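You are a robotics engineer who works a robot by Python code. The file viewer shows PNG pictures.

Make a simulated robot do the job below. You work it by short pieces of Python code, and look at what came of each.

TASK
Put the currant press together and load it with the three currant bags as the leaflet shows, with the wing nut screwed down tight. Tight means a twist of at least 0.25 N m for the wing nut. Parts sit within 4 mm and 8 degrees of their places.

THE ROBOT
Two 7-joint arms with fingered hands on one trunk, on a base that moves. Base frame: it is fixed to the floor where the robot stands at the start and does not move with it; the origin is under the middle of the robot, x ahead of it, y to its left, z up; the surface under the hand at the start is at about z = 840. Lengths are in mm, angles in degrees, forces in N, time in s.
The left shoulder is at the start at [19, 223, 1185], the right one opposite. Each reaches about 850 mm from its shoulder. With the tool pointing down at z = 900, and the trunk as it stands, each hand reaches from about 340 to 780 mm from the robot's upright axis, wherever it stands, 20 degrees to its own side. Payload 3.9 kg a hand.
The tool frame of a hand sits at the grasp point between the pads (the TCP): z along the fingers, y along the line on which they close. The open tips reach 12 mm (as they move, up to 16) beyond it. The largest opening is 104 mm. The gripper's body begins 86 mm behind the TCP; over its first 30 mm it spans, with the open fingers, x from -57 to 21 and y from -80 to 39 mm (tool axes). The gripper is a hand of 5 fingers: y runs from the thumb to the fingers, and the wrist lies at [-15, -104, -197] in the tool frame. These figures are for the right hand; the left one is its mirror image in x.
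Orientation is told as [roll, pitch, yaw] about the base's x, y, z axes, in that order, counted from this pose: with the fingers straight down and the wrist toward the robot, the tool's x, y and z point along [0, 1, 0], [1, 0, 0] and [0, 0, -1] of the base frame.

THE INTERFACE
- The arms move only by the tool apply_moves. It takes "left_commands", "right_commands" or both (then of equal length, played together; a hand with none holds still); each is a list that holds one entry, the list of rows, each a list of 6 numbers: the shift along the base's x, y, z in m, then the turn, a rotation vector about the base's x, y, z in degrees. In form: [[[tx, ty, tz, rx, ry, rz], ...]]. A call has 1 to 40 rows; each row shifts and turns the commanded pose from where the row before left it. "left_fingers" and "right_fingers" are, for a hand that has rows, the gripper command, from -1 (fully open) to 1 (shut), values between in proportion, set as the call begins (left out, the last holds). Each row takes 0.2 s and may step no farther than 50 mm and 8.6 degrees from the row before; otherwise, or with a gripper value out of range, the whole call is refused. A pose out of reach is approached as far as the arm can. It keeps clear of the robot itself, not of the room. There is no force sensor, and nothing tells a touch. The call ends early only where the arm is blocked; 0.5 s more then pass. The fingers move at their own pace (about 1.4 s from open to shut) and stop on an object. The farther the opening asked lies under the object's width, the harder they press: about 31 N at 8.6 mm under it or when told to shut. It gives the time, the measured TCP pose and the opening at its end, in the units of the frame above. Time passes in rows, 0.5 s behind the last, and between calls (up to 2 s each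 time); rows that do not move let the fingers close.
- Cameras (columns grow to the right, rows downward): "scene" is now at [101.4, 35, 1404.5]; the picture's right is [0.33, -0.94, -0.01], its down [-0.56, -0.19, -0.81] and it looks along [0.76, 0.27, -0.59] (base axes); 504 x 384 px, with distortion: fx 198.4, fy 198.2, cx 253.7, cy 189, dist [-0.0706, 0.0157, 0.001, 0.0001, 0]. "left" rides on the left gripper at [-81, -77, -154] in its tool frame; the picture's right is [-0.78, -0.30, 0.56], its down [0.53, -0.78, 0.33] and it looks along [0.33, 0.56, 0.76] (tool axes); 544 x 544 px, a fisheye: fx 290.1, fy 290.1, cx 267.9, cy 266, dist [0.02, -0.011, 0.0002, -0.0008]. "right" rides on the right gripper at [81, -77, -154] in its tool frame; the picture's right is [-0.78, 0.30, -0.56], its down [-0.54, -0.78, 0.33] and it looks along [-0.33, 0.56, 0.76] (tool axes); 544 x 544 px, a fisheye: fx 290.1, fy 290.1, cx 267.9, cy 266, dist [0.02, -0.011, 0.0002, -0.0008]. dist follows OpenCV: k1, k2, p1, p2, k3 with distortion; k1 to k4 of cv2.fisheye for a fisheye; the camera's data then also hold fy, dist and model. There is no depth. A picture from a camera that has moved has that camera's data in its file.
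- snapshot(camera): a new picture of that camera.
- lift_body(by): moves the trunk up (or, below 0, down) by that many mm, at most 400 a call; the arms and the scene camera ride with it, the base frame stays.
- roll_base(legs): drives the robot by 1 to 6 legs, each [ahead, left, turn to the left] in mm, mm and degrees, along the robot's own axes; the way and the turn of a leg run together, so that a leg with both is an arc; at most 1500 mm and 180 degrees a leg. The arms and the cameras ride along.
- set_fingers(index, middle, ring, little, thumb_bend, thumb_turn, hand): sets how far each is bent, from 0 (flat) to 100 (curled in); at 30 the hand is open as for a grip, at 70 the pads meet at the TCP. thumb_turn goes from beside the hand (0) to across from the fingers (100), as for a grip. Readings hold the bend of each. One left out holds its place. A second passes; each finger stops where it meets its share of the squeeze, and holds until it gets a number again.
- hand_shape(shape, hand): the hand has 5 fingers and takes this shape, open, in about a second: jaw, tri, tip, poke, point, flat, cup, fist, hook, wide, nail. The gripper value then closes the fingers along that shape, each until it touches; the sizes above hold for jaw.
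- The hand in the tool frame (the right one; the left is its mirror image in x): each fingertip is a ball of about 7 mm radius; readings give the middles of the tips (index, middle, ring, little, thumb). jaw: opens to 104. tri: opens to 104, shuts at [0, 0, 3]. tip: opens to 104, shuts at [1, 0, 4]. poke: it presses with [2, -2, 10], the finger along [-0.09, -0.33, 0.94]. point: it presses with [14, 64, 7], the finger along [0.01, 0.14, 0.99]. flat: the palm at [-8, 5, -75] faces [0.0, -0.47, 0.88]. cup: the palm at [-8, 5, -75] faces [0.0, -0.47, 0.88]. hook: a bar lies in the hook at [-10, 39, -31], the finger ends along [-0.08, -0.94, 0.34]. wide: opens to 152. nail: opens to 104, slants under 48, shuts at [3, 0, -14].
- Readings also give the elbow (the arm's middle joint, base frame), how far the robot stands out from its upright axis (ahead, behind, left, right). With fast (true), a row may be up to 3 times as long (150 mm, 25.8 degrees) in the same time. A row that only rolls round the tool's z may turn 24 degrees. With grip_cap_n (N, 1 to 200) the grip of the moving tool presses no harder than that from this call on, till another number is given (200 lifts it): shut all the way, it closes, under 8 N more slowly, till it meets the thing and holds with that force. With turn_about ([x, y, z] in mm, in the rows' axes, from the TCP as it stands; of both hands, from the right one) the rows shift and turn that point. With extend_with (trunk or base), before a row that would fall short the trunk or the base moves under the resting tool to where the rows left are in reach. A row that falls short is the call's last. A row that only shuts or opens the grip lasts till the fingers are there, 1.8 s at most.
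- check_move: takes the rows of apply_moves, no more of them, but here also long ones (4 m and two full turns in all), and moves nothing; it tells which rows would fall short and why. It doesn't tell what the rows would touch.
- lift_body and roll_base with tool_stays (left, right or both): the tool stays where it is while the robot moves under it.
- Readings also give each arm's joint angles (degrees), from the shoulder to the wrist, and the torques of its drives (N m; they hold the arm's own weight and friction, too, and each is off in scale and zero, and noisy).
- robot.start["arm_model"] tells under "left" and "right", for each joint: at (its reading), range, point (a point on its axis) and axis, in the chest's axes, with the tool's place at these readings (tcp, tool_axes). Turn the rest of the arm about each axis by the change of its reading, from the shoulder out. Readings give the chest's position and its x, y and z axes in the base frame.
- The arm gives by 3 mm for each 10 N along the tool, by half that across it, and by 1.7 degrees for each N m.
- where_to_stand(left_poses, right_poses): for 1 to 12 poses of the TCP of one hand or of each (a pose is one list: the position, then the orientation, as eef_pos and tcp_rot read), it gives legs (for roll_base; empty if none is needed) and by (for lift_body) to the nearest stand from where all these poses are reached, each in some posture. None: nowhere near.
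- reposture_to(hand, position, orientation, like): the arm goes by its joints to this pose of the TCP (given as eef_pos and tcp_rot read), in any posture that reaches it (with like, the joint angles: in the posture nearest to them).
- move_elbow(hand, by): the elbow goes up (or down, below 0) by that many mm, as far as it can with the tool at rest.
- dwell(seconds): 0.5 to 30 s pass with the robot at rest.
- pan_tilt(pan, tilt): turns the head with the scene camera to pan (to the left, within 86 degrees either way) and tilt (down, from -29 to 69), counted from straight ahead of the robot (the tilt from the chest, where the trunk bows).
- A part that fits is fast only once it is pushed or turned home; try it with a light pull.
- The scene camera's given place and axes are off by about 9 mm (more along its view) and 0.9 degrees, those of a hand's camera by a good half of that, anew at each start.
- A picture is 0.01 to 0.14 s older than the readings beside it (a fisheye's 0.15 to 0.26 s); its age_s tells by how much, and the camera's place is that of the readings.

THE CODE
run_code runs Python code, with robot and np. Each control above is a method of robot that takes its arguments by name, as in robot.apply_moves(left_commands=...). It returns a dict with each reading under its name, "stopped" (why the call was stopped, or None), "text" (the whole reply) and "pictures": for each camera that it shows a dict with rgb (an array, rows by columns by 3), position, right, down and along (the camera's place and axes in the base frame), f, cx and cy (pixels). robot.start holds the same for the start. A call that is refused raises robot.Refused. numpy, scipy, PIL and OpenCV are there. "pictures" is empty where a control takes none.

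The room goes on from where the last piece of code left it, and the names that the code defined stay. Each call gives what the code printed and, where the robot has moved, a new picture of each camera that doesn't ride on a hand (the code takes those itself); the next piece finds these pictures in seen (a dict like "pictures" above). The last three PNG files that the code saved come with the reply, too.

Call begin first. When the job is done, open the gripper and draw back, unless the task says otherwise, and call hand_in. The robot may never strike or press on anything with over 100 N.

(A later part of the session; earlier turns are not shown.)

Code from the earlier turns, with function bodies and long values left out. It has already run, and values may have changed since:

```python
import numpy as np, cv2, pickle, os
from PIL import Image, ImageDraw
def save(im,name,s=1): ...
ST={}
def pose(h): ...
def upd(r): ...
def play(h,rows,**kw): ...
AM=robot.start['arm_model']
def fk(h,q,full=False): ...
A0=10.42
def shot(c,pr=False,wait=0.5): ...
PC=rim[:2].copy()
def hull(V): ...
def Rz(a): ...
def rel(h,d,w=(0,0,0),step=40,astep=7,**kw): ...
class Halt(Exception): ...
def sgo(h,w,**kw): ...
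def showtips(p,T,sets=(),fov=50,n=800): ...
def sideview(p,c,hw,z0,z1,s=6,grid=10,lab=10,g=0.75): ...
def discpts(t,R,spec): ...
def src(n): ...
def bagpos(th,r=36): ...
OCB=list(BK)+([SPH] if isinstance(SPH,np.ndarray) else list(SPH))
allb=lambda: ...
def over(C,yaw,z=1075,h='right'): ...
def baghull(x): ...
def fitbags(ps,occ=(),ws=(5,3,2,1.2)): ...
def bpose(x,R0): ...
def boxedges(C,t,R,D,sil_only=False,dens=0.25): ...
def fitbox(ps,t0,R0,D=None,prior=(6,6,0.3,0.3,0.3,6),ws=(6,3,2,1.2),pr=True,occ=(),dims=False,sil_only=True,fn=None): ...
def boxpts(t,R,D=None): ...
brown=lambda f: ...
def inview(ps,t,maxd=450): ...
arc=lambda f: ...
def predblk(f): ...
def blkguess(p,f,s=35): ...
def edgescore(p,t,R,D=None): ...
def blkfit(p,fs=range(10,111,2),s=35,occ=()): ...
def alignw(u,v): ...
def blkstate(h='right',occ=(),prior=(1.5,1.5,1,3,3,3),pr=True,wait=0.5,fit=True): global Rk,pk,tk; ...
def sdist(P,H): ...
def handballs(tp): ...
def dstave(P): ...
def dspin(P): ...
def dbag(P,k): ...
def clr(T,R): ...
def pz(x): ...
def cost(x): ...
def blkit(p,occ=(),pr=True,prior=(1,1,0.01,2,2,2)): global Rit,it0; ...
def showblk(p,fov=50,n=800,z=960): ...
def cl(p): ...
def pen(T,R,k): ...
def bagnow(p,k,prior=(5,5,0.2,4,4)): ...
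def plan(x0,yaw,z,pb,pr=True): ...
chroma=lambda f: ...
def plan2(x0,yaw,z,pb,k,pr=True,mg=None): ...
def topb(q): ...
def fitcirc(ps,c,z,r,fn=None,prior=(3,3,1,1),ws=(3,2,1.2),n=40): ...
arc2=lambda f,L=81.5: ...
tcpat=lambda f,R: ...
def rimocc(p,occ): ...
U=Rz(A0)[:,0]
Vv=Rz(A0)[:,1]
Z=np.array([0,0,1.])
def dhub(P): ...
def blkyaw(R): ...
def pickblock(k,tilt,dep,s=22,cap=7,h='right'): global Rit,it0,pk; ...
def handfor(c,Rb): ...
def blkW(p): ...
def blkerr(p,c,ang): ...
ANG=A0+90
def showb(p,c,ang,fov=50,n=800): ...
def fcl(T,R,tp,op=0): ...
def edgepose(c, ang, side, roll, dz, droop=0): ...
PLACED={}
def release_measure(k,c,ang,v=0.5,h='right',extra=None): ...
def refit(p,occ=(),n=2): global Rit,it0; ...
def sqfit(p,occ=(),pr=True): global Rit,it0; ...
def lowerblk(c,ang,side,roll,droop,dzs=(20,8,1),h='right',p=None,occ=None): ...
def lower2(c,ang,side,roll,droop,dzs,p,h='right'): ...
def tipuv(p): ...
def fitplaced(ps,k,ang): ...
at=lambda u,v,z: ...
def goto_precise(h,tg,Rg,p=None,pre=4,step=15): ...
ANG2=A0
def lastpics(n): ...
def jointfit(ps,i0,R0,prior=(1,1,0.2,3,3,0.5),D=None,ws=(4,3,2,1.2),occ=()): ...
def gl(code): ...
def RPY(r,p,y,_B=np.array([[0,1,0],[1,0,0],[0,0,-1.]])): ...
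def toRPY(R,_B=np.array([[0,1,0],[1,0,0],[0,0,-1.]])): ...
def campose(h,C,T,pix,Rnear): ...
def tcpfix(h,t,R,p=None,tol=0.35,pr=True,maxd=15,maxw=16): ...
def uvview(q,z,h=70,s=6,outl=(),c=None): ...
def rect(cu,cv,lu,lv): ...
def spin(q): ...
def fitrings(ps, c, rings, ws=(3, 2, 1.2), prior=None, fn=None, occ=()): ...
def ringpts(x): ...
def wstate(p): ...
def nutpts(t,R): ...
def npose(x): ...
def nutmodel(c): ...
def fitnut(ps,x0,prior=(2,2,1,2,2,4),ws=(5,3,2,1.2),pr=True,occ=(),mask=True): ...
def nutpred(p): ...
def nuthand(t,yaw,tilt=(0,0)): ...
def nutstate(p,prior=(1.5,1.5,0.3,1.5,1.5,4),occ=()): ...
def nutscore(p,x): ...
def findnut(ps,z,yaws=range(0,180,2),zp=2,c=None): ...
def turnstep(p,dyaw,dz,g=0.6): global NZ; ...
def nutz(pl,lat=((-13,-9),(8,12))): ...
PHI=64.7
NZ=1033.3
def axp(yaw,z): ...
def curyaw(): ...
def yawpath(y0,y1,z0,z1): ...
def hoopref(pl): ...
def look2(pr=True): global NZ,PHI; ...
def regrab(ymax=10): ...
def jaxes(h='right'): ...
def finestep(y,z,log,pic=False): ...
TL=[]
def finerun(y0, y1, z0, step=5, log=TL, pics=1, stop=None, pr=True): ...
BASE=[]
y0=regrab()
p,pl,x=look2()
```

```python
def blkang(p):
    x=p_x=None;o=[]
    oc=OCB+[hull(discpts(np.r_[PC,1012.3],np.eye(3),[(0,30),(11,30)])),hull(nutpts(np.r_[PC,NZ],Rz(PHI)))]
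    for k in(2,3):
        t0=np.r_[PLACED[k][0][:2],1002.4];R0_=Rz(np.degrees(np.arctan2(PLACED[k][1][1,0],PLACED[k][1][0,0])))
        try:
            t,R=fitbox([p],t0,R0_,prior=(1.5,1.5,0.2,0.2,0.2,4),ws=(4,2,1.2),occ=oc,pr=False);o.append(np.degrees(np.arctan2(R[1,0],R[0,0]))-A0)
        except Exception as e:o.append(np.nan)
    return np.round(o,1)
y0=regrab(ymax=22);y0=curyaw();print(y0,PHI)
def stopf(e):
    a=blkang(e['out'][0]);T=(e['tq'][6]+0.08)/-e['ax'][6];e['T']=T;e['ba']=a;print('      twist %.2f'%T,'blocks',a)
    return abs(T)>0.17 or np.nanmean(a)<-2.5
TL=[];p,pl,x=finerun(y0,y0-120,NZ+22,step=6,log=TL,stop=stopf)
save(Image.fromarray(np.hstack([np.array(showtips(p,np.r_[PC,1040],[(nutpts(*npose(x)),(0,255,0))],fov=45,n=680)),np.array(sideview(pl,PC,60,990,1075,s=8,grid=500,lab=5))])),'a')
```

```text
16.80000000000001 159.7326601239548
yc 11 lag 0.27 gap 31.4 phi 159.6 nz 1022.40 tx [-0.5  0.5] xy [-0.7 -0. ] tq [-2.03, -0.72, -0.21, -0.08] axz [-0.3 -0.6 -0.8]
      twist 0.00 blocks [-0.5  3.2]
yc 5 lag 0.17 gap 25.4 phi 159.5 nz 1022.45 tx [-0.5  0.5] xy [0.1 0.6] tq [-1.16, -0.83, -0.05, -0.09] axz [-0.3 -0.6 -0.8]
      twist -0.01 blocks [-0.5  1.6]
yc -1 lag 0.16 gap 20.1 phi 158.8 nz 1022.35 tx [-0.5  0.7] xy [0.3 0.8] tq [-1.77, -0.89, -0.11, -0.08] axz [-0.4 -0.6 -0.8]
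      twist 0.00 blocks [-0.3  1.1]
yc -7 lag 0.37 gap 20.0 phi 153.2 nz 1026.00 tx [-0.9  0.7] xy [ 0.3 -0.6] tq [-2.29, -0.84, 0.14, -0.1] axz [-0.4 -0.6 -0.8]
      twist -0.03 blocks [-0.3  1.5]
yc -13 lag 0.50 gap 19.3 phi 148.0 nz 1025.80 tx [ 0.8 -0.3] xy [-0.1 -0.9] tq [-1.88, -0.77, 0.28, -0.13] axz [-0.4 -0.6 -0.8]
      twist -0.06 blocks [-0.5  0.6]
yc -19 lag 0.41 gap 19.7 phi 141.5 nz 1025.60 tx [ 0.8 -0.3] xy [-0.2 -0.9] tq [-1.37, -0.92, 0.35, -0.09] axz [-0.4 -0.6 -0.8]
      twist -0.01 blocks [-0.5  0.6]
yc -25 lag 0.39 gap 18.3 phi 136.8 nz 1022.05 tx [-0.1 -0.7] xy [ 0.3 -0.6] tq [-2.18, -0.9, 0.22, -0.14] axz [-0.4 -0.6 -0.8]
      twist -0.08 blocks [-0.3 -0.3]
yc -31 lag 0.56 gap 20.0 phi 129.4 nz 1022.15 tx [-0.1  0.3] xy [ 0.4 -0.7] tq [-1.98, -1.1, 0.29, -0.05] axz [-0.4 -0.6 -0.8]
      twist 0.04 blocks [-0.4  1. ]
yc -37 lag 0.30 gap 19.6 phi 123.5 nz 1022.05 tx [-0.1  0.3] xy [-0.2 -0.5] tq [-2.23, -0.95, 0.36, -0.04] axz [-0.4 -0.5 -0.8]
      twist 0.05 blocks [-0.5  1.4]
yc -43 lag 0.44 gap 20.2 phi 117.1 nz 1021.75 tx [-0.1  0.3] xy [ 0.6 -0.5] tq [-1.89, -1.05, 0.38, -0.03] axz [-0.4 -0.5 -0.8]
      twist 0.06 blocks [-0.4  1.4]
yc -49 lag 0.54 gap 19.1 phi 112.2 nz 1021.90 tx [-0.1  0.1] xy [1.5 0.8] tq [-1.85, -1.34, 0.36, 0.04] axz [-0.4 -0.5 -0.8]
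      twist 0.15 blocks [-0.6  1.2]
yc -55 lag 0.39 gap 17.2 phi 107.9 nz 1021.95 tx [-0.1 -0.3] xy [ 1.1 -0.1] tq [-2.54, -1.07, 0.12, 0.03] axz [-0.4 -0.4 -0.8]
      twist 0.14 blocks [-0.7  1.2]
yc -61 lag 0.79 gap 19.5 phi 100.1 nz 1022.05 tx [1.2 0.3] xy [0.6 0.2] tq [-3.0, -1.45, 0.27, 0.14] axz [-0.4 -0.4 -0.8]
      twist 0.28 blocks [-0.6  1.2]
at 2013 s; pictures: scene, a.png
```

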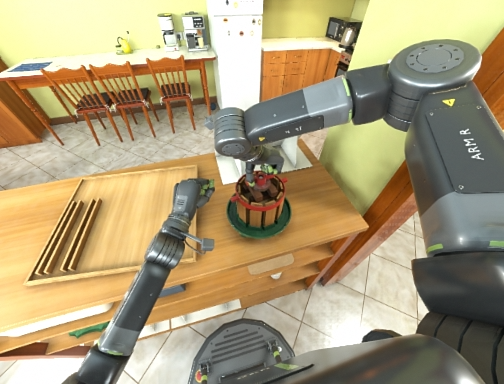

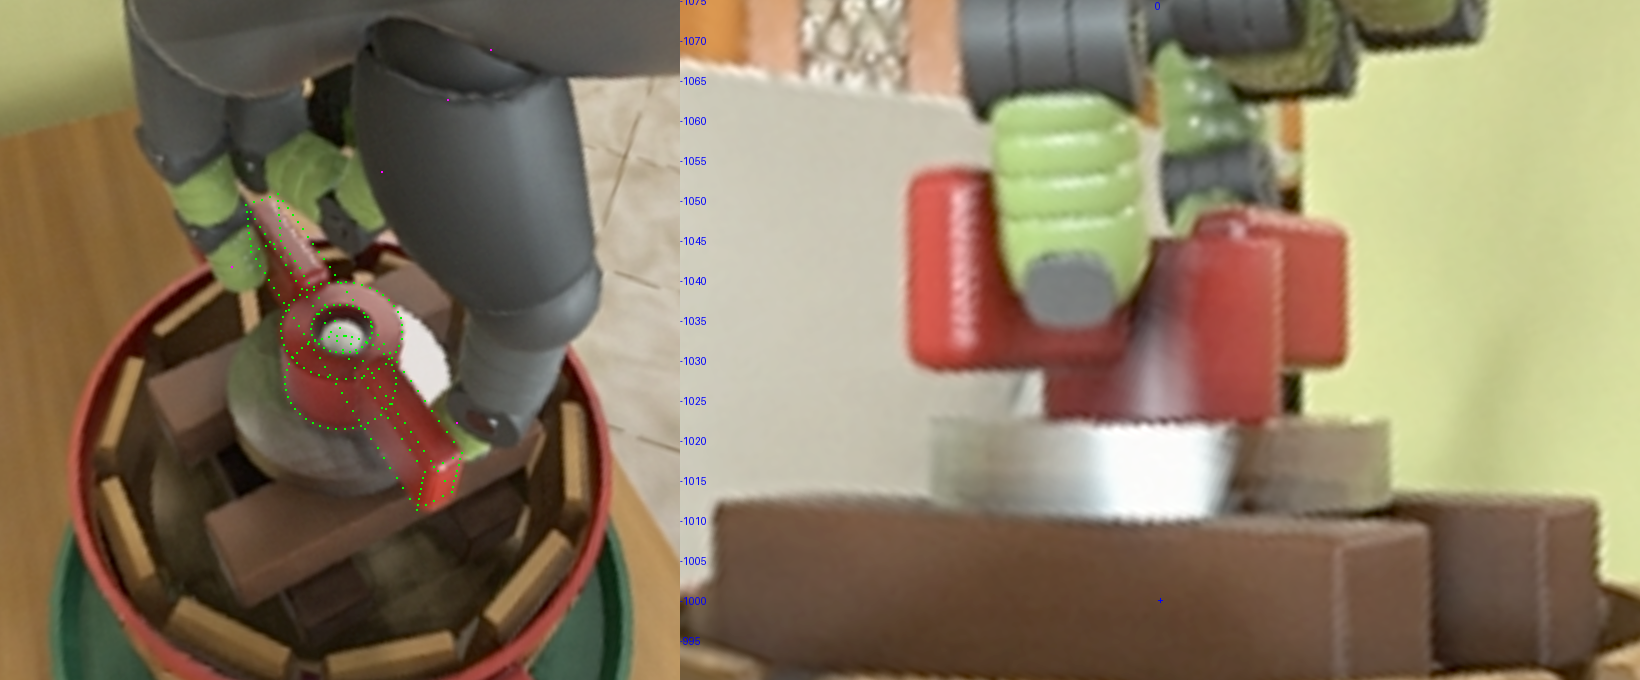

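```python
def tqavg(n=12):
    o=[]
    for i in range(n):upd(robot.dwell(seconds=0.5));o.append(ST['right_joint torques'])
    o=np.array(o);return o.mean(0),o.std(0),o
def jacW(h='right'):
    q=np.array(ST[h+'_joint angles'],float);P,Rt,pts,axs=fk(h,q,True);Pw,Rw=pose(h);M=Rw@Rt.T
    return Pw+(pts-P)@M.T,axs@M.T
m,s,o=tqavg();print(m.round(3).tolist(),s.round(3).tolist());print(o[:,6])
pts,axs=jacW();Cn=np.r_[PC,NZ+18]
J=np.hstack([np.cross(axs,Cn-pts)/1000,axs]);print(J.round(3).tolist())
for e in BASE[2:7]:print(e['yc'],e['tq'])
```

```text
[22.378, -1.755, 6.292, -2.65, -1.242, 0.401, 0.068] [0.306, 0.28, 0.393, 0.173, 0.069, 0.089, 0.029]
[-0.   0.1  0.1  0.1  0.1  0.1  0.1  0.1  0.1  0.   0.1  0.1]
[[0.219, 0.0, 0.459, 0.007, -1.0, -0.002], [0.047, -0.363, 0.014, 0.324, 0.005, -0.946], [0.081, 0.319, 0.245, 0.851, -0.439, 0.289], [-0.287, 0.124, -0.087, -0.1, 0.405, 0.909], [-0.209, 0.036, -0.08, 0.292, 0.885, -0.363], [-0.061, -0.208, 0.068, -0.901, 0.128, -0.414], [0.038, 0.01, 0.008, 0.294, -0.522, -0.801]]
-50.500000000000014 [22.  -2.3  6.2 -2.8 -0.8  0.6 -0.1]
-58.500000000000014 [21.7 -1.9  5.6 -2.5 -0.7  0.9 -0.1]
-66.50000000000001 [22.1 -1.8  5.2 -2.3 -0.7  0.8 -0.1]
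-74.50000000000001 [22.9 -0.7  6.  -2.2 -0.7  0.8 -0.1]
-82.50000000000001 [23.3 -0.9  5.3 -2.5 -0.8  0.8 -0.1]
at 2020 s; pictures: scene
```

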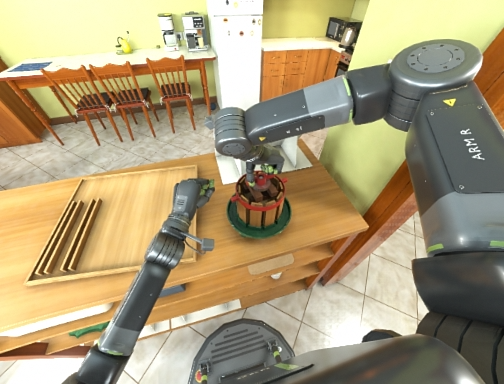

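```python
DB=[(e['yc'],e['tq']) for e in BASE]+[(e['yc'],e['tq']) for e in TL[:6]]
yy=np.array([d[0] for d in DB]);tt=np.array([d[1] for d in DB])
BC=[np.polyfit(yy,tt[:,j],2) for j in range(7)]
print('resid',[round(float(np.std(tt[:,j]-np.polyval(BC[j],yy))),3) for j in range(7)])
def twist(m,yaw,base=None,pr=True):
    dt=m-(np.array([np.polyval(BC[j],yaw) for j in range(7)]) if base is None else base)
    pts,axs=jacW();P_,R_=pose('right');tp=np.array(ST['right_fingertips'],float);cols=[];arm=[];sg=[]
    Cn=np.r_[PC,NZ+18]
    for f in(0,4):
        c=P_+R_@tp[f];w=Rz(PHI)[:,0];w=w*np.sign((c-Cn)@w);n=np.cross(w,Z);cp=c+7*n
        for dvec,s in((n,30),(w,1.5),(Z,1.5)):
            cols.append(np.cross(axs,cp-pts)@dvec/1000);arm.append(-np.cross(cp-Cn,dvec)[2]/1000);sg.append(s)
    A=np.array(cols).T;sig=np.array([0.8,0.7,0.6,0.35,0.1,0.12,0.02]);sg=np.array(sg);arm=np.array(arm)
    H=(A/sig[:,None]).T@(A/sig[:,None])+np.diag(1/sg**2);Cv=np.linalg.inv(H);f=Cv@(A/sig[:,None]).T@(dt/sig)
    T=arm@f
    if pr:print('      twist %.3f +- %.3f'%(T,np.sqrt(arm@Cv@arm)),'F index %.1f thumb %.1f'%(f[0],f[3]),'dt',np.round(dt[3:],2).tolist())
    return T,f
twist(m,curyaw())
TT=[]
def tighten(n,step=4,lim=0.3):
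    global p,pl,x
    f=TT[-1]['f'] if TT else np.array([0,0,0,3.,0,0])
    for i in range(n):
        P_,R_=pose('right');w=Rz(PHI)[:,0];w=w*np.sign((R_@[0,1,0])@w);nrm=np.cross(w,Z)
        d=nrm*np.clip((f[3]-f[0])*0.15,-0.6,0.6)-Z*3*step/360
        r=rel('right',d,(0,0,-step),astep=2)
        if r['stopped']:raise Halt(r['stopped'])
        m0=np.array(ST['right_joint torques']);m,s,o=tqavg(5)
        p,pl,x=look2(pr=False);y=toRPY(p['Rv'])[2]
        print('yaw %.1f phi %.1f gap %.1f nz %.2f'%(y,PHI,(y-PHI)%180,NZ),'tx',p['tips'][[0,4],0],'xy',(p['tv'][:2]-PC).round(1),'blocks',blkang(p),'first %.2f'%twist(m0,y,pr=False)[0])
        T,f=twist(m,y);TT.append(dict(T=T,f=f,phi=PHI,y=y,p=p,pl=pl,m=m))
        if T>lim or np.nanmean(blkang(p))<-2.5:break
tighten(8)
save(Image.fromarray(np.hstack([np.array(showtips(p,np.r_[PC,1040],[(nutpts(*npose(x)),(0,255,0))],fov=45,n=680)),np.array(sideview(pl,PC,60,990,1075,s=8,grid=500,lab=5))])),'a')
```

```text
resid [0.457, 0.381, 0.361, 0.319, 0.064, 0.077, 0.024]
      twist 0.070 +- 0.032 F index -0.2 thumb 2.2 dt [-0.31, -0.44, -0.35, 0.15]
yaw -64.8 phi 97.5 gap 17.7 nz 1021.90 tx [-0.6 -1. ] xy [ 0.5 -0.5] blocks [-1.4  0.3] first 0.32
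      twist 0.136 +- 0.032 F index 1.9 thumb 2.1 dt [-0.07, 0.0, 0.03, 0.12]
yaw -68.7 phi 93.1 gap 18.2 nz 1021.80 tx [ 0.  -0.1] xy [0.6 0.3] blocks [-1.9  3.2] first 0.14
      twist 0.164 +- 0.032 F index 2.2 thumb 2.6 dt [-0.01, 0.01, -0.18, 0.15]
yaw -72.7 phi 89.4 gap 18.0 nz 1021.90 tx [ 0.  -0.8] xy [0.3 0.4] blocks [-2.4 -0.5] first 0.25
      twist 0.148 +- 0.033 F index 1.5 thumb 2.8 dt [0.04, -0.26, -0.17, 0.17]
yaw -76.4 phi 86.6 gap 16.9 nz 1021.65 tx [ 0.1 -0.3] xy [ 0.5 -0.1] blocks [-2.6 -0. ] first 0.15
      twist 0.205 +- 0.033 F index 2.6 thumb 3.4 dt [-0.08, -0.21, 0.08, 0.2]
yaw -80.6 phi 82.9 gap 16.4 nz 1021.95 tx [ 0.1 -0.3] xy [ 0.3 -0.8] blocks [-3.4 -1.2] first 0.12
      twist 0.231 +- 0.033 F index 3.8 thumb 2.9 dt [0.09, 0.13, 0.58, 0.15]
yaw -84.7 phi 79.3 gap 16.1 nz 1022.00 tx [ 0.2 -0.3] xy [ 0.2 -1. ] blocks [-4.  -1.9] first 0.30
      twist 0.198 +- 0.033 F index 3.2 thumb 2.6 dt [0.1, 0.08, 0.65, 0.14]
at 2043 s; pictures: scene, a.png
```

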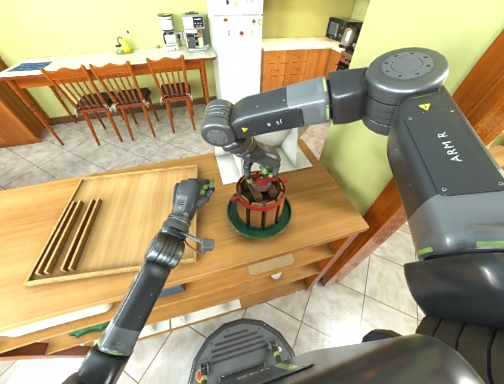

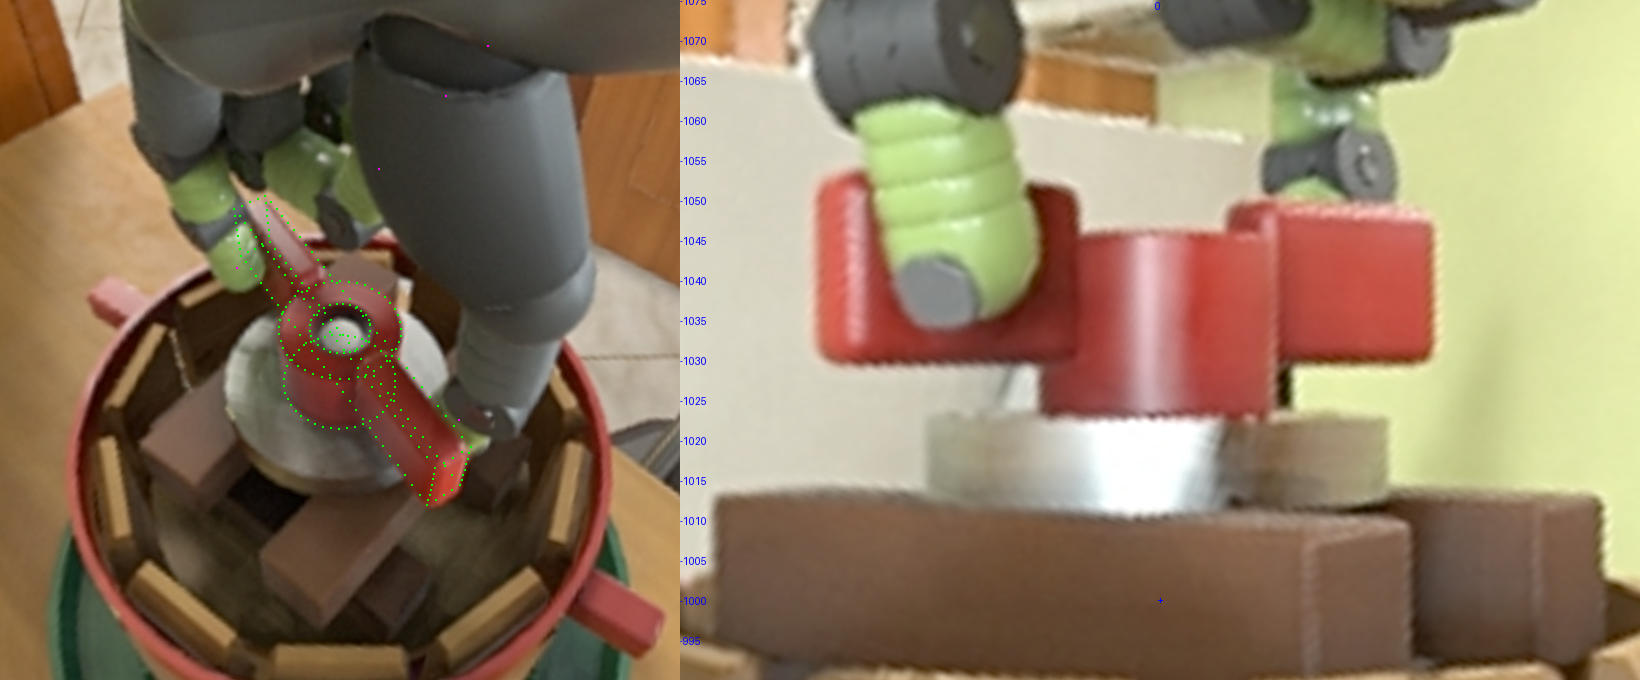

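```python
pa=TL[-1]['out'][0];pla=TL[-1]['out'][1]
ims=[uvview(q,z,h=115,s=3.5,outl=o) for q in(pa,p) for z,o in((997.7,[rect(0,87,12,21),rect(0,-87,12,21)]),)]+[uvview(q,992.3,h=115,s=3.5,outl=[rect(24,0,20,90),rect(-24,0,20,90)]) for q in(pa,p)]
save(Image.fromarray(np.vstack([np.hstack(ims[:2]),np.hstack(ims[2:])])),'a')
save(Image.fromarray(np.hstack([np.array(sideview(q,PC,120,835,1065,s=3.7,grid=20,lab=20)) for q in(pla,pl)])),'b')
```

```text
at 2043 s; pictures: a.png, b.png
```

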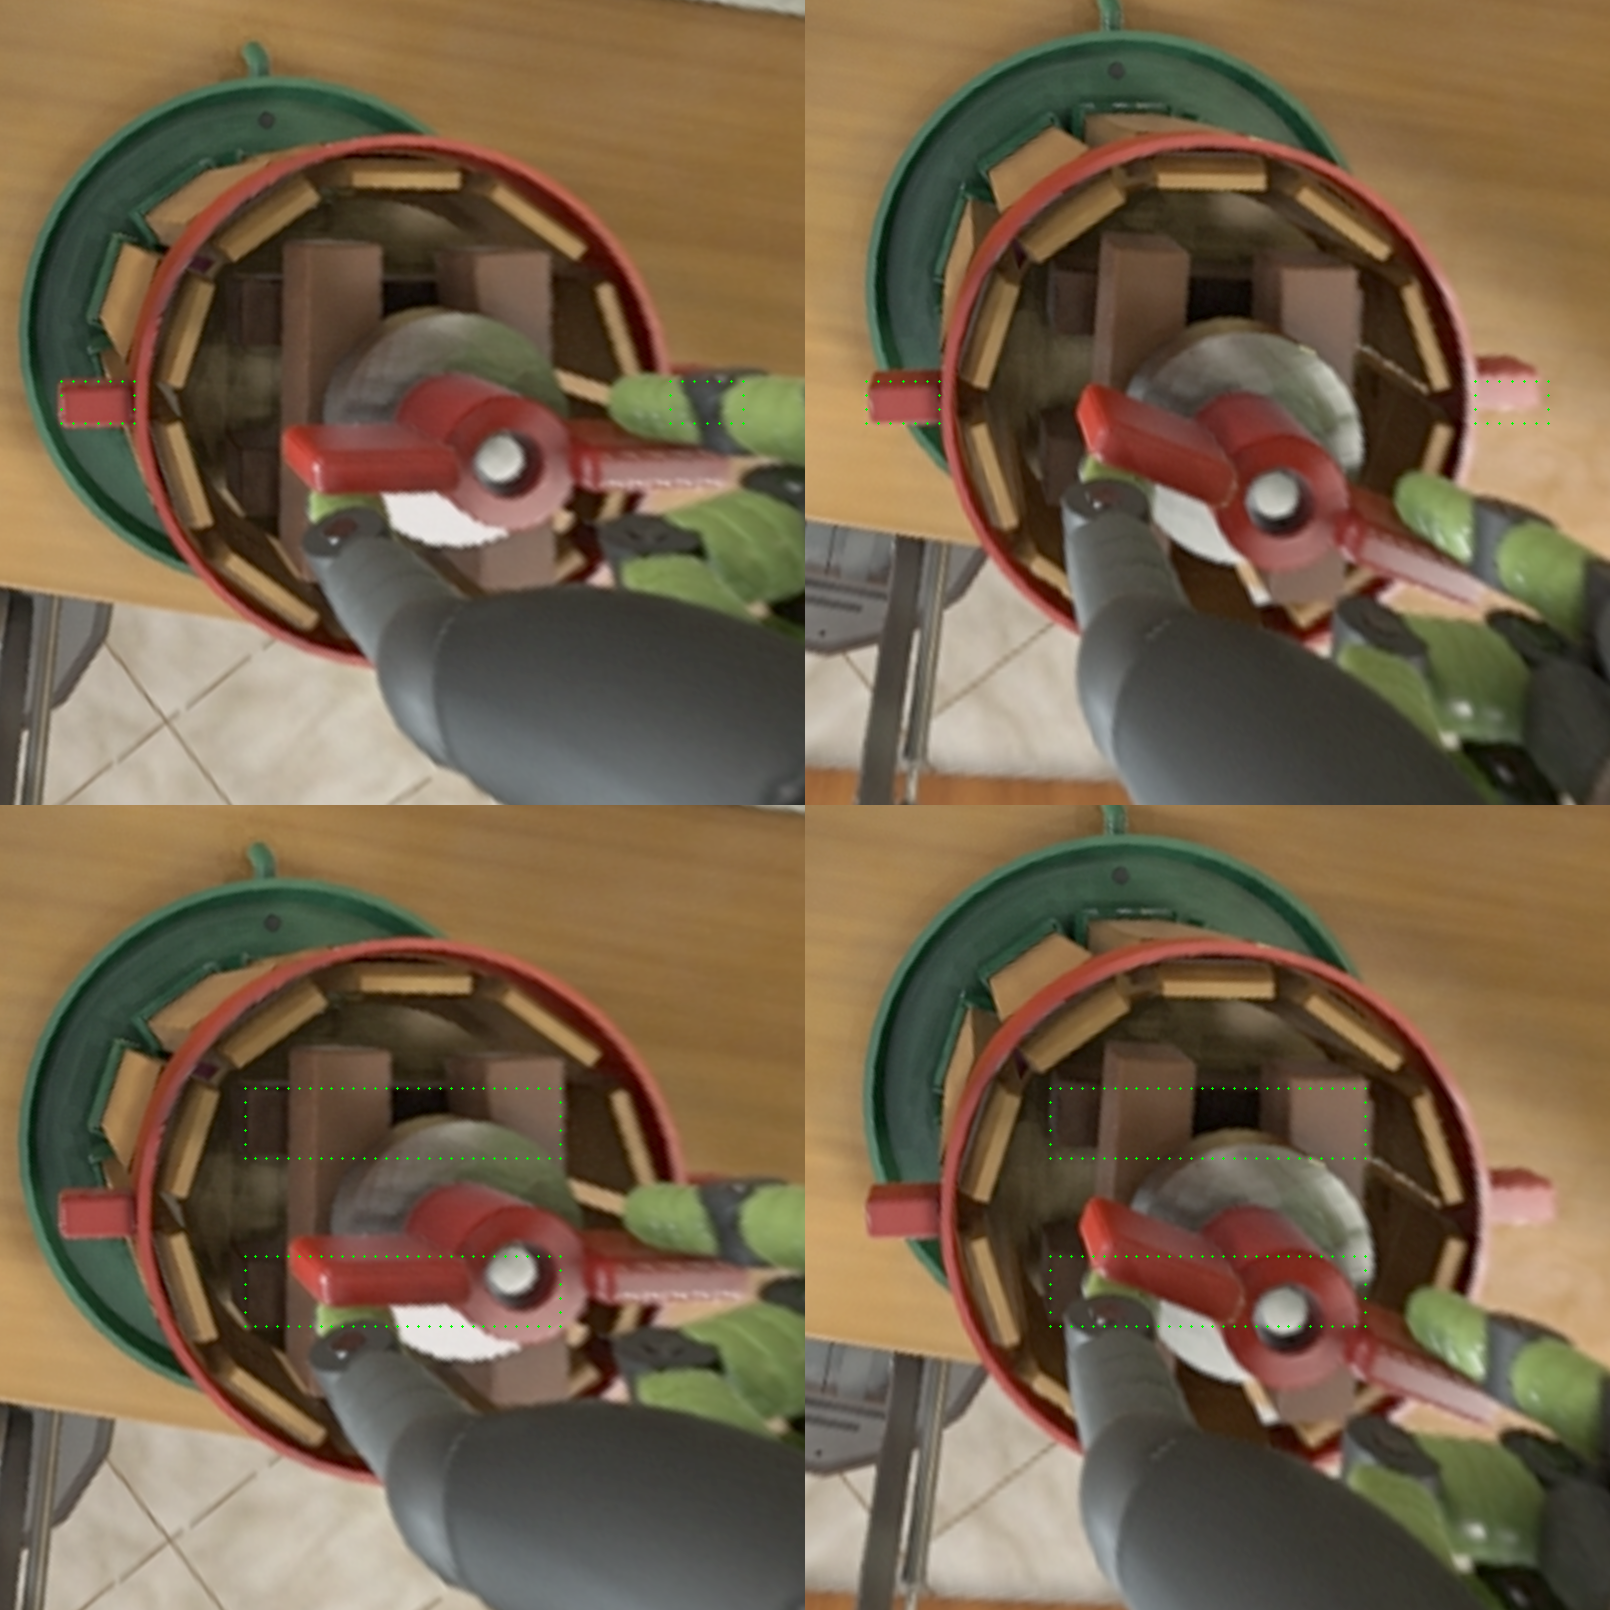

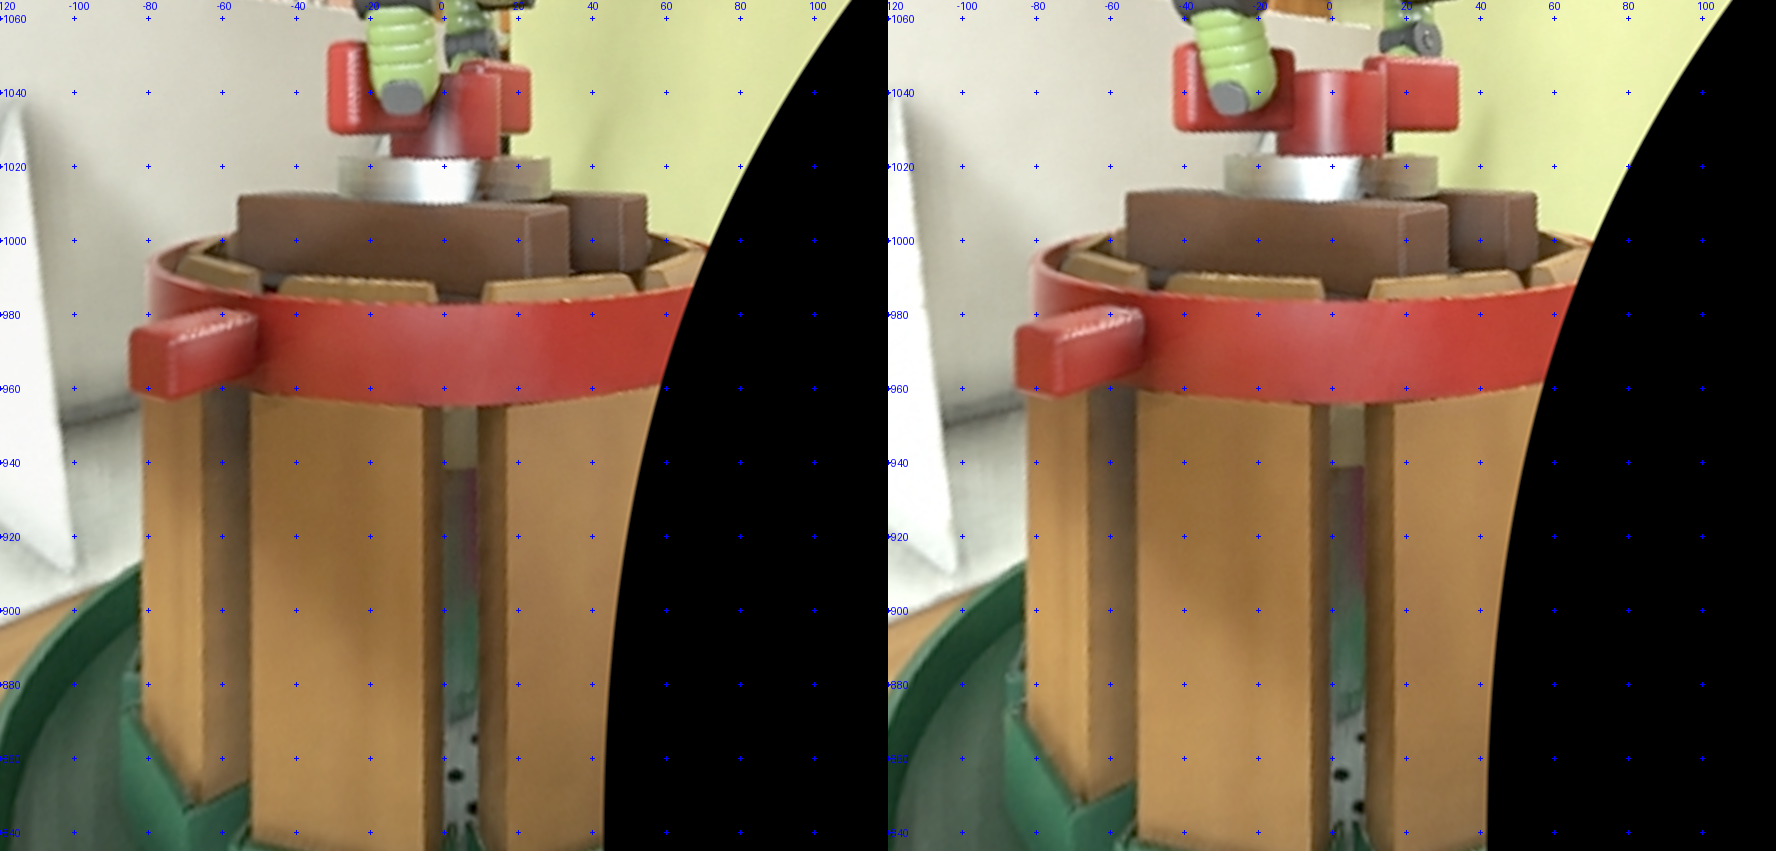

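```python
p,pl,x=look2();print('loaded',blkang(p));pA=p;plA=pl
y=curyaw()
sgo('right',[axp(y+10,NZ+21.8)],astep=5)
p,pl,x=look2();print('free',blkang(p))
m,s,o=tqavg(6);twist(m,toRPY(p['Rv'])[2])
p,pl,x=look2();print('free',blkang(p))
save(np.hstack([p['rgb'],pl['rgb']]),'a')
save(np.hstack([uvview(pA,1012.3,h=80,s=4),uvview(p,1012.3,h=80,s=4)]),'b')
```

```text
yaw -84.7 tcp [   0.3   -1.  1044.3] nut z [1021.9 1021.8] phi 79.2 gap ang 16.1 [[0.2, 34.7, 4.5], [-0.3, -36.6, 2.6]] tq [-0.75, 1.6, 0.07]
loaded [-4.1 -1.9]
yaw -75.3 tcp [  -0.5   -2.1 1044.4] nut z [1021.8 1021.8] phi 78.7 gap ang 26.0 [[0.2, 34.7, 4.5], [0.3, -36.5, 2.9]] tq [-0.58, 0.83, -0.06]
free [-4.2 -1.8]
      twist -0.009 +- 0.033 F index 0.3 thumb -0.5 dt [0.35, 0.14, -0.02, -0.03]
yaw -75.3 tcp [  -0.6   -2.  1044.3] nut z [1021.8 1021.7] phi 79.0 gap ang 25.8 [[0.2, 34.7, 4.5], [0.3, -36.5, 2.9]] tq [-0.62, 0.85, -0.14]
free [-4.2 -1.6]
at 2049 s; pictures: scene, a.png, b.png
```

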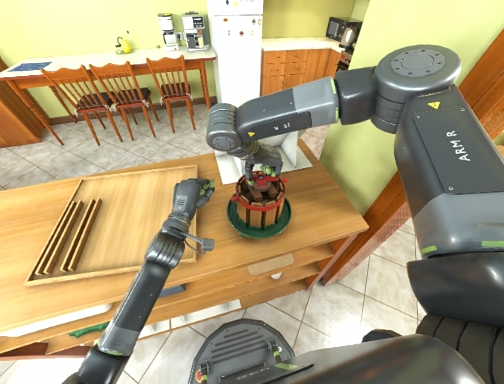

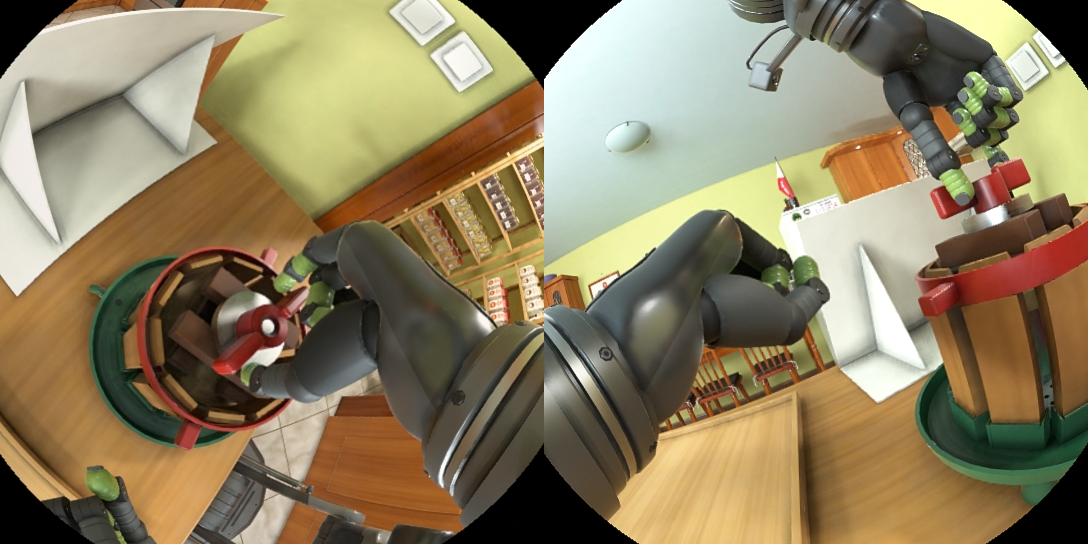

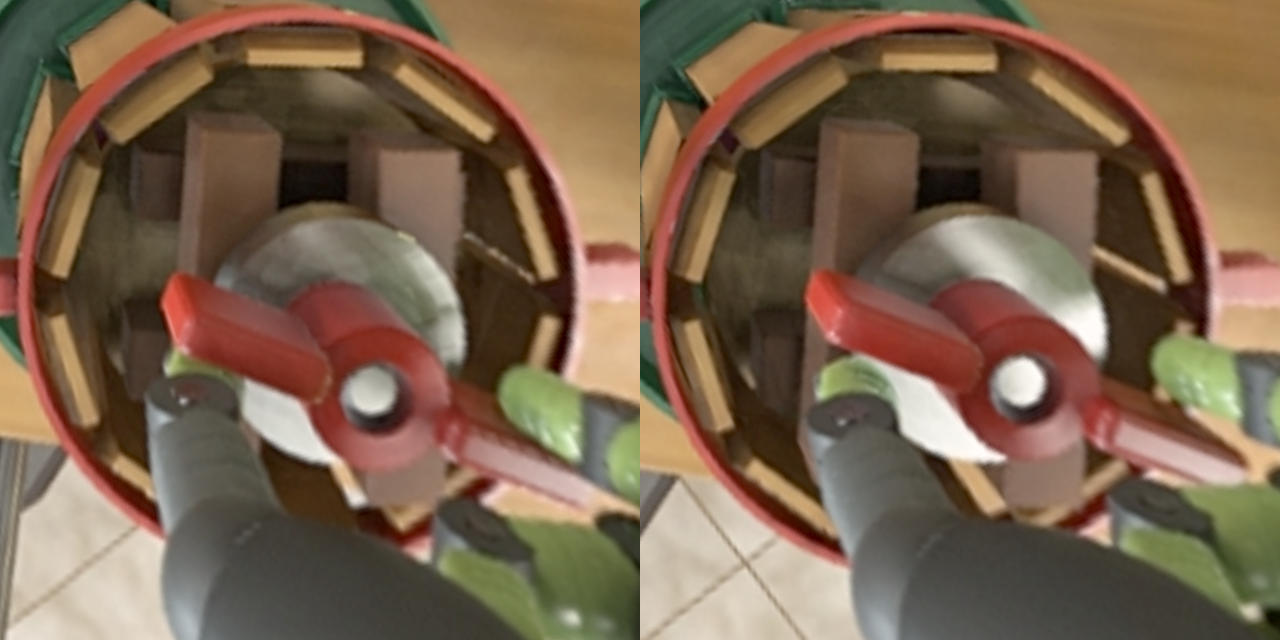

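```python
for t in TT:
    q=t['p'];print('phi %.1f yaw %.1f T %.3f'%(t['phi'],t['y'],t['T']),'F',np.round(t['f'],1).tolist(),'xy',(q['tv'][:2]-PC).round(1),'z',q['tv'][2].round(1),'pose xy',(q['P'][:2]-PC).round(1) if 'P' in q else None)
print(p.keys());print(pose('right')[0]-np.r_[PC,0],p['tv']-np.r_[PC,0])
```

```text
phi 97.5 yaw -64.8 T 0.136 F [1.9, -0.1, 0.1, 2.1, 0.1, 0.1] xy [ 0.5 -0.5] z 1044.4 pose xy None
phi 93.1 yaw -68.7 T 0.164 F [2.2, -0.5, 0.1, 2.6, 0.5, 0.1] xy [0.6 0.3] z 1044.1 pose xy None
phi 89.4 yaw -72.7 T 0.148 F [1.5, -0.5, 0.4, 2.8, 0.5, 0.1] xy [0.3 0.4] z 1044.4 pose xy None
phi 86.6 yaw -76.4 T 0.205 F [2.6, -0.1, 0.7, 3.4, 0.1, 0.3] xy [ 0.5 -0.1] z 1044.0 pose xy None
phi 82.9 yaw -80.6 T 0.231 F [3.8, 0.9, 0.4, 2.9, -0.9, 0.0] xy [ 0.3 -0.8] z 1044.3 pose xy None
phi 79.3 yaw -84.7 T 0.198 F [3.2, 1.2, 0.4, 2.6, -1.2, 0.0] xy [ 0.2 -1. ] z 1044.3 pose xy None
dict_keys(['position', 'right', 'down', 'along', 'f', 'cx', 'cy', 'fy', 'dist', 'model', 'age_s', 'rgb', 'cam', 'p0', 'R0', 'base', 'tcp', 'Rt', 'q', 'tips', 'id', 'fused', 'kp', 'ks', 'des', 'Rv', 'tv', 'rd', 'f32'])
[  -0.4   -1.  1045.2] [  -0.6   -2.  1044.3]
at 2049 s; pictures: none, as the robot has not moved
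```

```python
rel('right',[0.9,1.3,0])
p0_,pl0_,x=look2();b0=blkang(p0_);print(b0)
def quick(deg,back=12,stp=7.5):
    n=int(np.ceil(abs(deg)/stp));s=np.sign(deg)
    rows=[[0,0,-3/360*(-deg/n)/1000*0.6,0,0,deg/n]]*n+[[0]*6]+[[0,0,0,0,0,-s*back/2]]*2
    r=play('right',rows);print('stopped',r['stopped']);return r
quick(-30)
p,pl,x=look2();print('blocks',blkang(p),'nut',np.round(x,1))
save(np.hstack([p['rgb'],pl['rgb']]),'a')
save(np.hstack([uvview(p0_,1012.3,h=100,s=3),uvview(p,1012.3,h=100,s=3)]),'b')
```

```text
yaw -75.3 tcp [   0.4   -0.2 1043.8] nut z [1021.8 1021.7] phi 78.8 gap ang 26.0 [[0.2, 34.7, 4.5], [0.3, -36.5, 2.9]] tq [-0.53, 0.88, -0.12]
[-4.3 -1.2]
stopped None
yaw -92.8 tcp [   0.    -0.4 1043.8] nut z [1021.9 1021.6] phi 62.6 gap ang 24.6 [[0.1, 34.5, 3.2], [2.2, -36.0, 4.3]] tq [-0.6, 0.79, -0.04]
blocks [-4.5 -2.1] nut [ 605.6 -376.2 1022.8   -0.7   -0.6   62.6]
at 2052 s; pictures: scene, a.png, b.png
```

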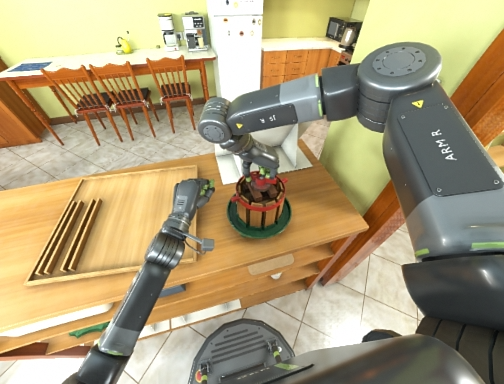

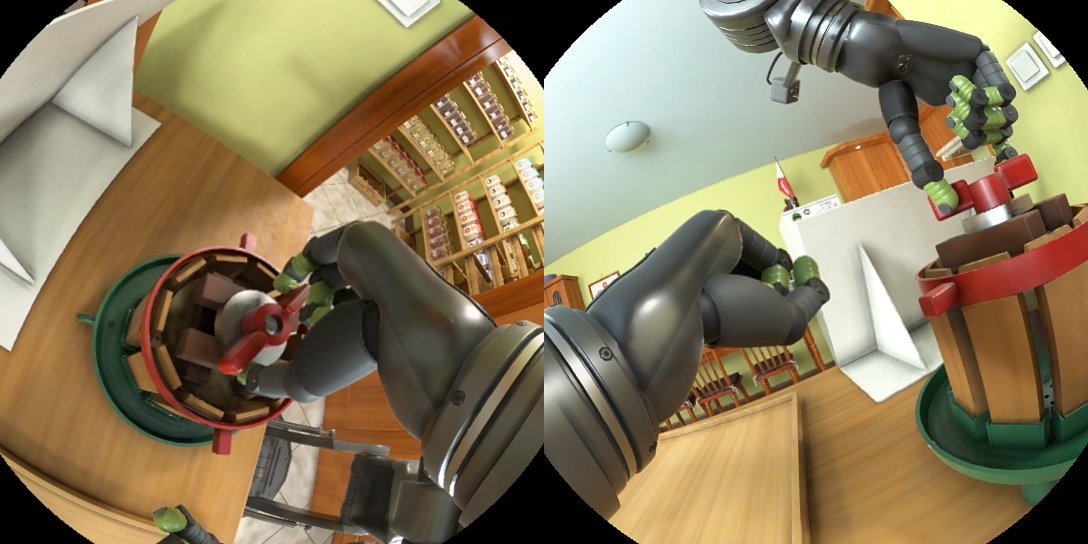

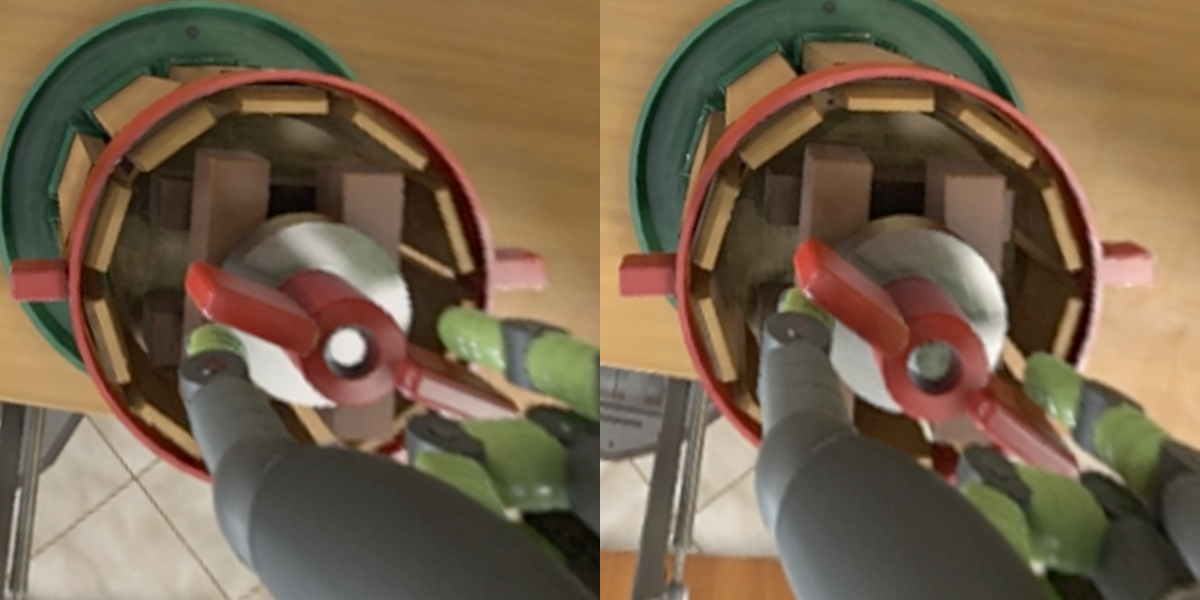

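```python
y=curyaw();OFF=pose('right')[0][:2]-axp(y,0)[0][:2];print(y,OFF)
rel('right',[0,0,23],step=12)
B2=[]
for i in range(6):
    r=rel('right',[0,0,0],(0,0,-8),astep=4)
    m,s,o=tqavg(8);B2.append((curyaw(),m,s));print('%.1f'%curyaw(),m.round(3).tolist(),'sd7 %.3f'%s[6],'old',np.round([np.polyval(BC[j],curyaw()) for j in range(3,7)],2).tolist())
rel('right',[0,0,0],(0,0,48),astep=8)
p,pl,x=look2()
```

```text
-92.79999999999998 [-0.   0.9]
-100.9 [23.292, -0.991, 5.181, -2.626, -0.405, 0.924, -0.125] sd7 0.046 old [-2.63, -0.64, 0.99, -0.05]
-109.1 [23.378, -1.289, 5.34, -2.297, -0.332, 0.956, -0.102] sd7 0.041 old [-2.69, -0.59, 1.01, -0.04]
-116.9 [24.1, -0.966, 5.07, -2.574, -0.239, 0.974, -0.111] sd7 0.037 old [-2.73, -0.53, 1.03, -0.03]
-125.0 [24.271, -1.129, 5.035, -2.4, -0.19, 0.991, -0.128] sd7 0.044 old [-2.78, -0.47, 1.04, -0.01]
-133.1 [24.59, -0.966, 5.141, -2.628, -0.088, 0.976, -0.129] sd7 0.028 old [-2.82, -0.41, 1.03, 0.0]
-140.8 [24.959, -1.185, 4.974, -2.418, 0.003, 0.993, -0.122] sd7 0.076 old [-2.86, -0.34, 1.03, 0.02]
yaw -93.0 tcp [   1.     0.3 1066.7] nut z [1021.8 1021.8] phi 63.7 gap ang 23.4 [[0.1, 34.5, 3.2], [0.4, -36.0, 3.8]] tq [-0.35, 0.92, -0.09]
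at 2084 s; pictures: scene
```

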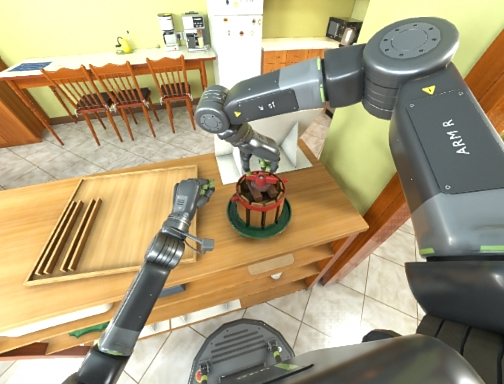

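```python
Yb=np.array([b[0] for b in B2]);Mb=np.array([b[1] for b in B2])
BC2=[np.polyfit(Yb,Mb[:,j],1) if j!=6 else np.array([0,Mb[:,j].mean()]) for j in range(7)]
base2=lambda y:np.array([np.polyval(c,y) for c in BC2])
rel('right',[-0.6,-0.3,0],(0,0,9),astep=5)
rel('right',[0,0,-23],step=8)
p1_,pl1_,x=look2();print(blkang(p1_))
def probe(extra,ns=2):
    g=(curyaw()-PHI)%180;deg=-(g-14.5)-extra;n=int(np.ceil(abs(deg)/7.5))
    r=play('right',[[0,0,0,0,0,deg/n]]*n);o=[ST['right_joint torques']];t0=ST['clock']
    for i in range(ns):upd(robot.dwell(seconds=0.5));o.append(ST['right_joint torques'])
    y=curyaw();print('held',ST['clock']-t0,'yaw %.1f'%y,'tips',np.array(ST['right_fingertips'])[[0,4]].tolist())
    o=np.array(o)
    for m in o:twist(m,y,base=base2(y))
    print('mean');T=twist(o.mean(0),y,base=base2(y))
    play('right',[[0,0,0,0,0,7]]*2)
    return T
T=probe(5)
p,pl,x=look2();print('blocks',blkang(p))
```

```text
yaw -84.1 tcp [  -0.2   -0.8 1042.8] nut z [1021.9 1021.5] phi 63.4 gap ang 32.7 [[0.1, 34.5, 3.2], [0.4, -36.0, 3.8]] tq [-0.56, 0.85, -0.12]
[-4.6 -2.3]
held 1.0 yaw -106.4 tips [[-0.4, 36.5, 3.2], [0.8, -36.0, 2.6]]
      twist 0.320 +- 0.033 F index 6.6 thumb 2.4 dt [0.86, 1.08, 0.09, 0.09]
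      twist 0.475 +- 0.033 F index 8.4 thumb 4.9 dt [0.83, 1.03, -0.07, 0.23]
      twist 0.428 +- 0.033 F index 7.4 thumb 4.6 dt [0.6, 0.8, 0.14, 0.23]
mean
      twist 0.408 +- 0.033 F index 7.5 thumb 3.9 dt [0.77, 0.97, 0.06, 0.18]
yaw -93.0 tcp [   0.6    0.1 1045. ] nut z [1021.6 1021.3] phi 57.8 gap ang 29.2 [[-0.2, 34.6, 3.9], [0.0, -36.0, 3.8]] tq [-0.4, 0.89, -0.03]
blocks [-4.9 -2.6]
at 2091 s; pictures: scene
```

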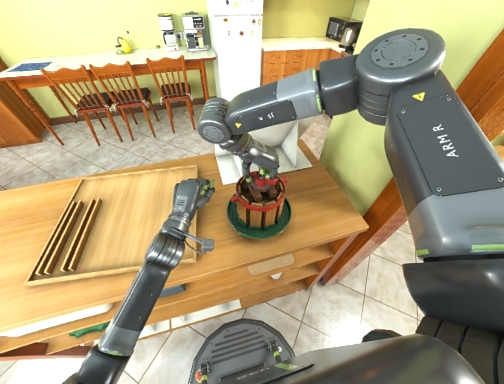

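```python
rel('right',[0,0,0],(0,0,4))
rel('right',[0,0,35],step=12)
print(pose('right')[0],curyaw())
for k in range(4):
    t,R=PLACED[k][:2];print(k,'u %.1f v %.1f z %.1f'%((t-np.r_[PC,0])@U,(t-np.r_[PC,0])@Vv,t[2]),'ang %.1f'%(np.degrees(np.arctan2(R[1,0],R[0,0]))-A0))
print(ANG,ANG2)
```

```text
[ 605.5 -374.3 1079.7] -89.10000000000001
0 u 24.0 v 0.4 z 982.4 ang 89.6
1 u -25.1 v -0.3 z 982.1 ang 91.2
2 u -0.2 v 23.3 z 1003.9 ang -0.4
3 u -1.8 v -23.1 z 1001.1 ang 1.6
100.42 10.42
at 2092 s; pictures: scene
```

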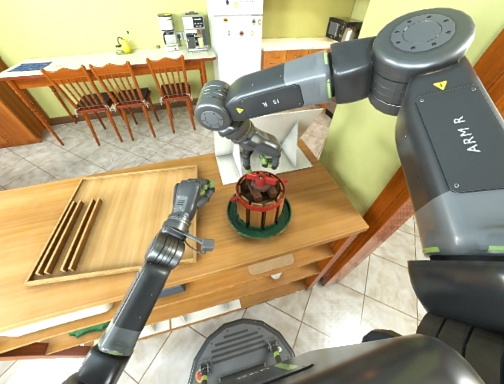

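```python
rel('right',[0,0,10])
def topviews(yaws=(-90,-20),z=1090):
    o=[]
    for y in yaws:
        sgo('right',[over(PC,y,z)],step=25,astep=6);o.append(shot('right'))
    return o
def blocks4(ps):
    oc0=OCB+[hull(discpts(np.r_[PC,1012.3],np.eye(3),[(0,30),(11,30)])),hull(nutpts(np.r_[PC,NZ],Rz(PHI)))];res={}
    for k in(2,3,0,1):
        t0=np.r_[PLACED[k][0][:2],1002.4 if k>1 else 982.4];R0_=Rz(np.degrees(np.arctan2(PLACED[k][1][1,0],PLACED[k][1][0,0]))+GUESS*(1 if k>1 else 0.6))
        t0=np.r_[PC,0]+Rz(GUESS*(1 if k>1 else 0.6))@(t0-np.r_[PC,0])
        oc=oc0+[hull(boxpts(*res[j])) for j in res if j>1]
        t,R=fitbox(ps,t0,R0_,prior=(3,3,0.2,0.2,0.2,4),ws=(4,2,1.2),occ=oc,pr=False);res[k]=(t,R);e=t-np.r_[PC,0]
        print('block',k,'u %.1f v %.1f ang %.1f'%(e@U,e@Vv,np.degrees(np.arctan2(R[1,0],R[0,0]))-A0))
    return res
GUESS=-4
TV1=topviews()
res1=blocks4(TV1)
for q in TV1:blocks4([q])
nom=lambda cu,cv,lu,lv:[(cu+a*lu,cv+b*lv) for a,b in [(s,t) for s in(-1,1) for t in np.linspace(-1,1,int(lv/2)+2)]+[(t,s) for s in(-1,1) for t in np.linspace(-1,1,int(lu/2)+2)]]
UP=[nom(0,24,45,10),nom(0,-24,45,10)];LO=[nom(24,0,10,45),nom(-24,0,10,45)]
save(np.hstack([uvview(q,1012.3,h=75,s=4.5,outl=UP) for q in TV1]),'a')
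save(np.hstack([uvview(q,992.3,h=75,s=4.5,outl=LO) for q in TV1]),'b')
```

```text
block 2 u 2.4 v 23.1 ang -5.2
block 3 u -2.8 v -22.8 ang -3.2
block 0 u 22.5 v -2.0 ang 87.5
block 1 u -24.5 v 1.4 ang 86.8
block 2 u 2.3 v 23.4 ang -5.2
block 3 u -3.0 v -22.6 ang -3.2
block 0 u 22.4 v -1.9 ang 87.5
block 1 u -24.5 v 1.8 ang 86.6
block 2 u 2.5 v 22.9 ang -5.0
block 3 u -2.7 v -23.2 ang -3.2
block 0 u 23.8 v -2.4 ang 86.1
block 1 u -23.9 v 1.1 ang 87.7
at 2099 s; pictures: scene, a.png, b.png
```

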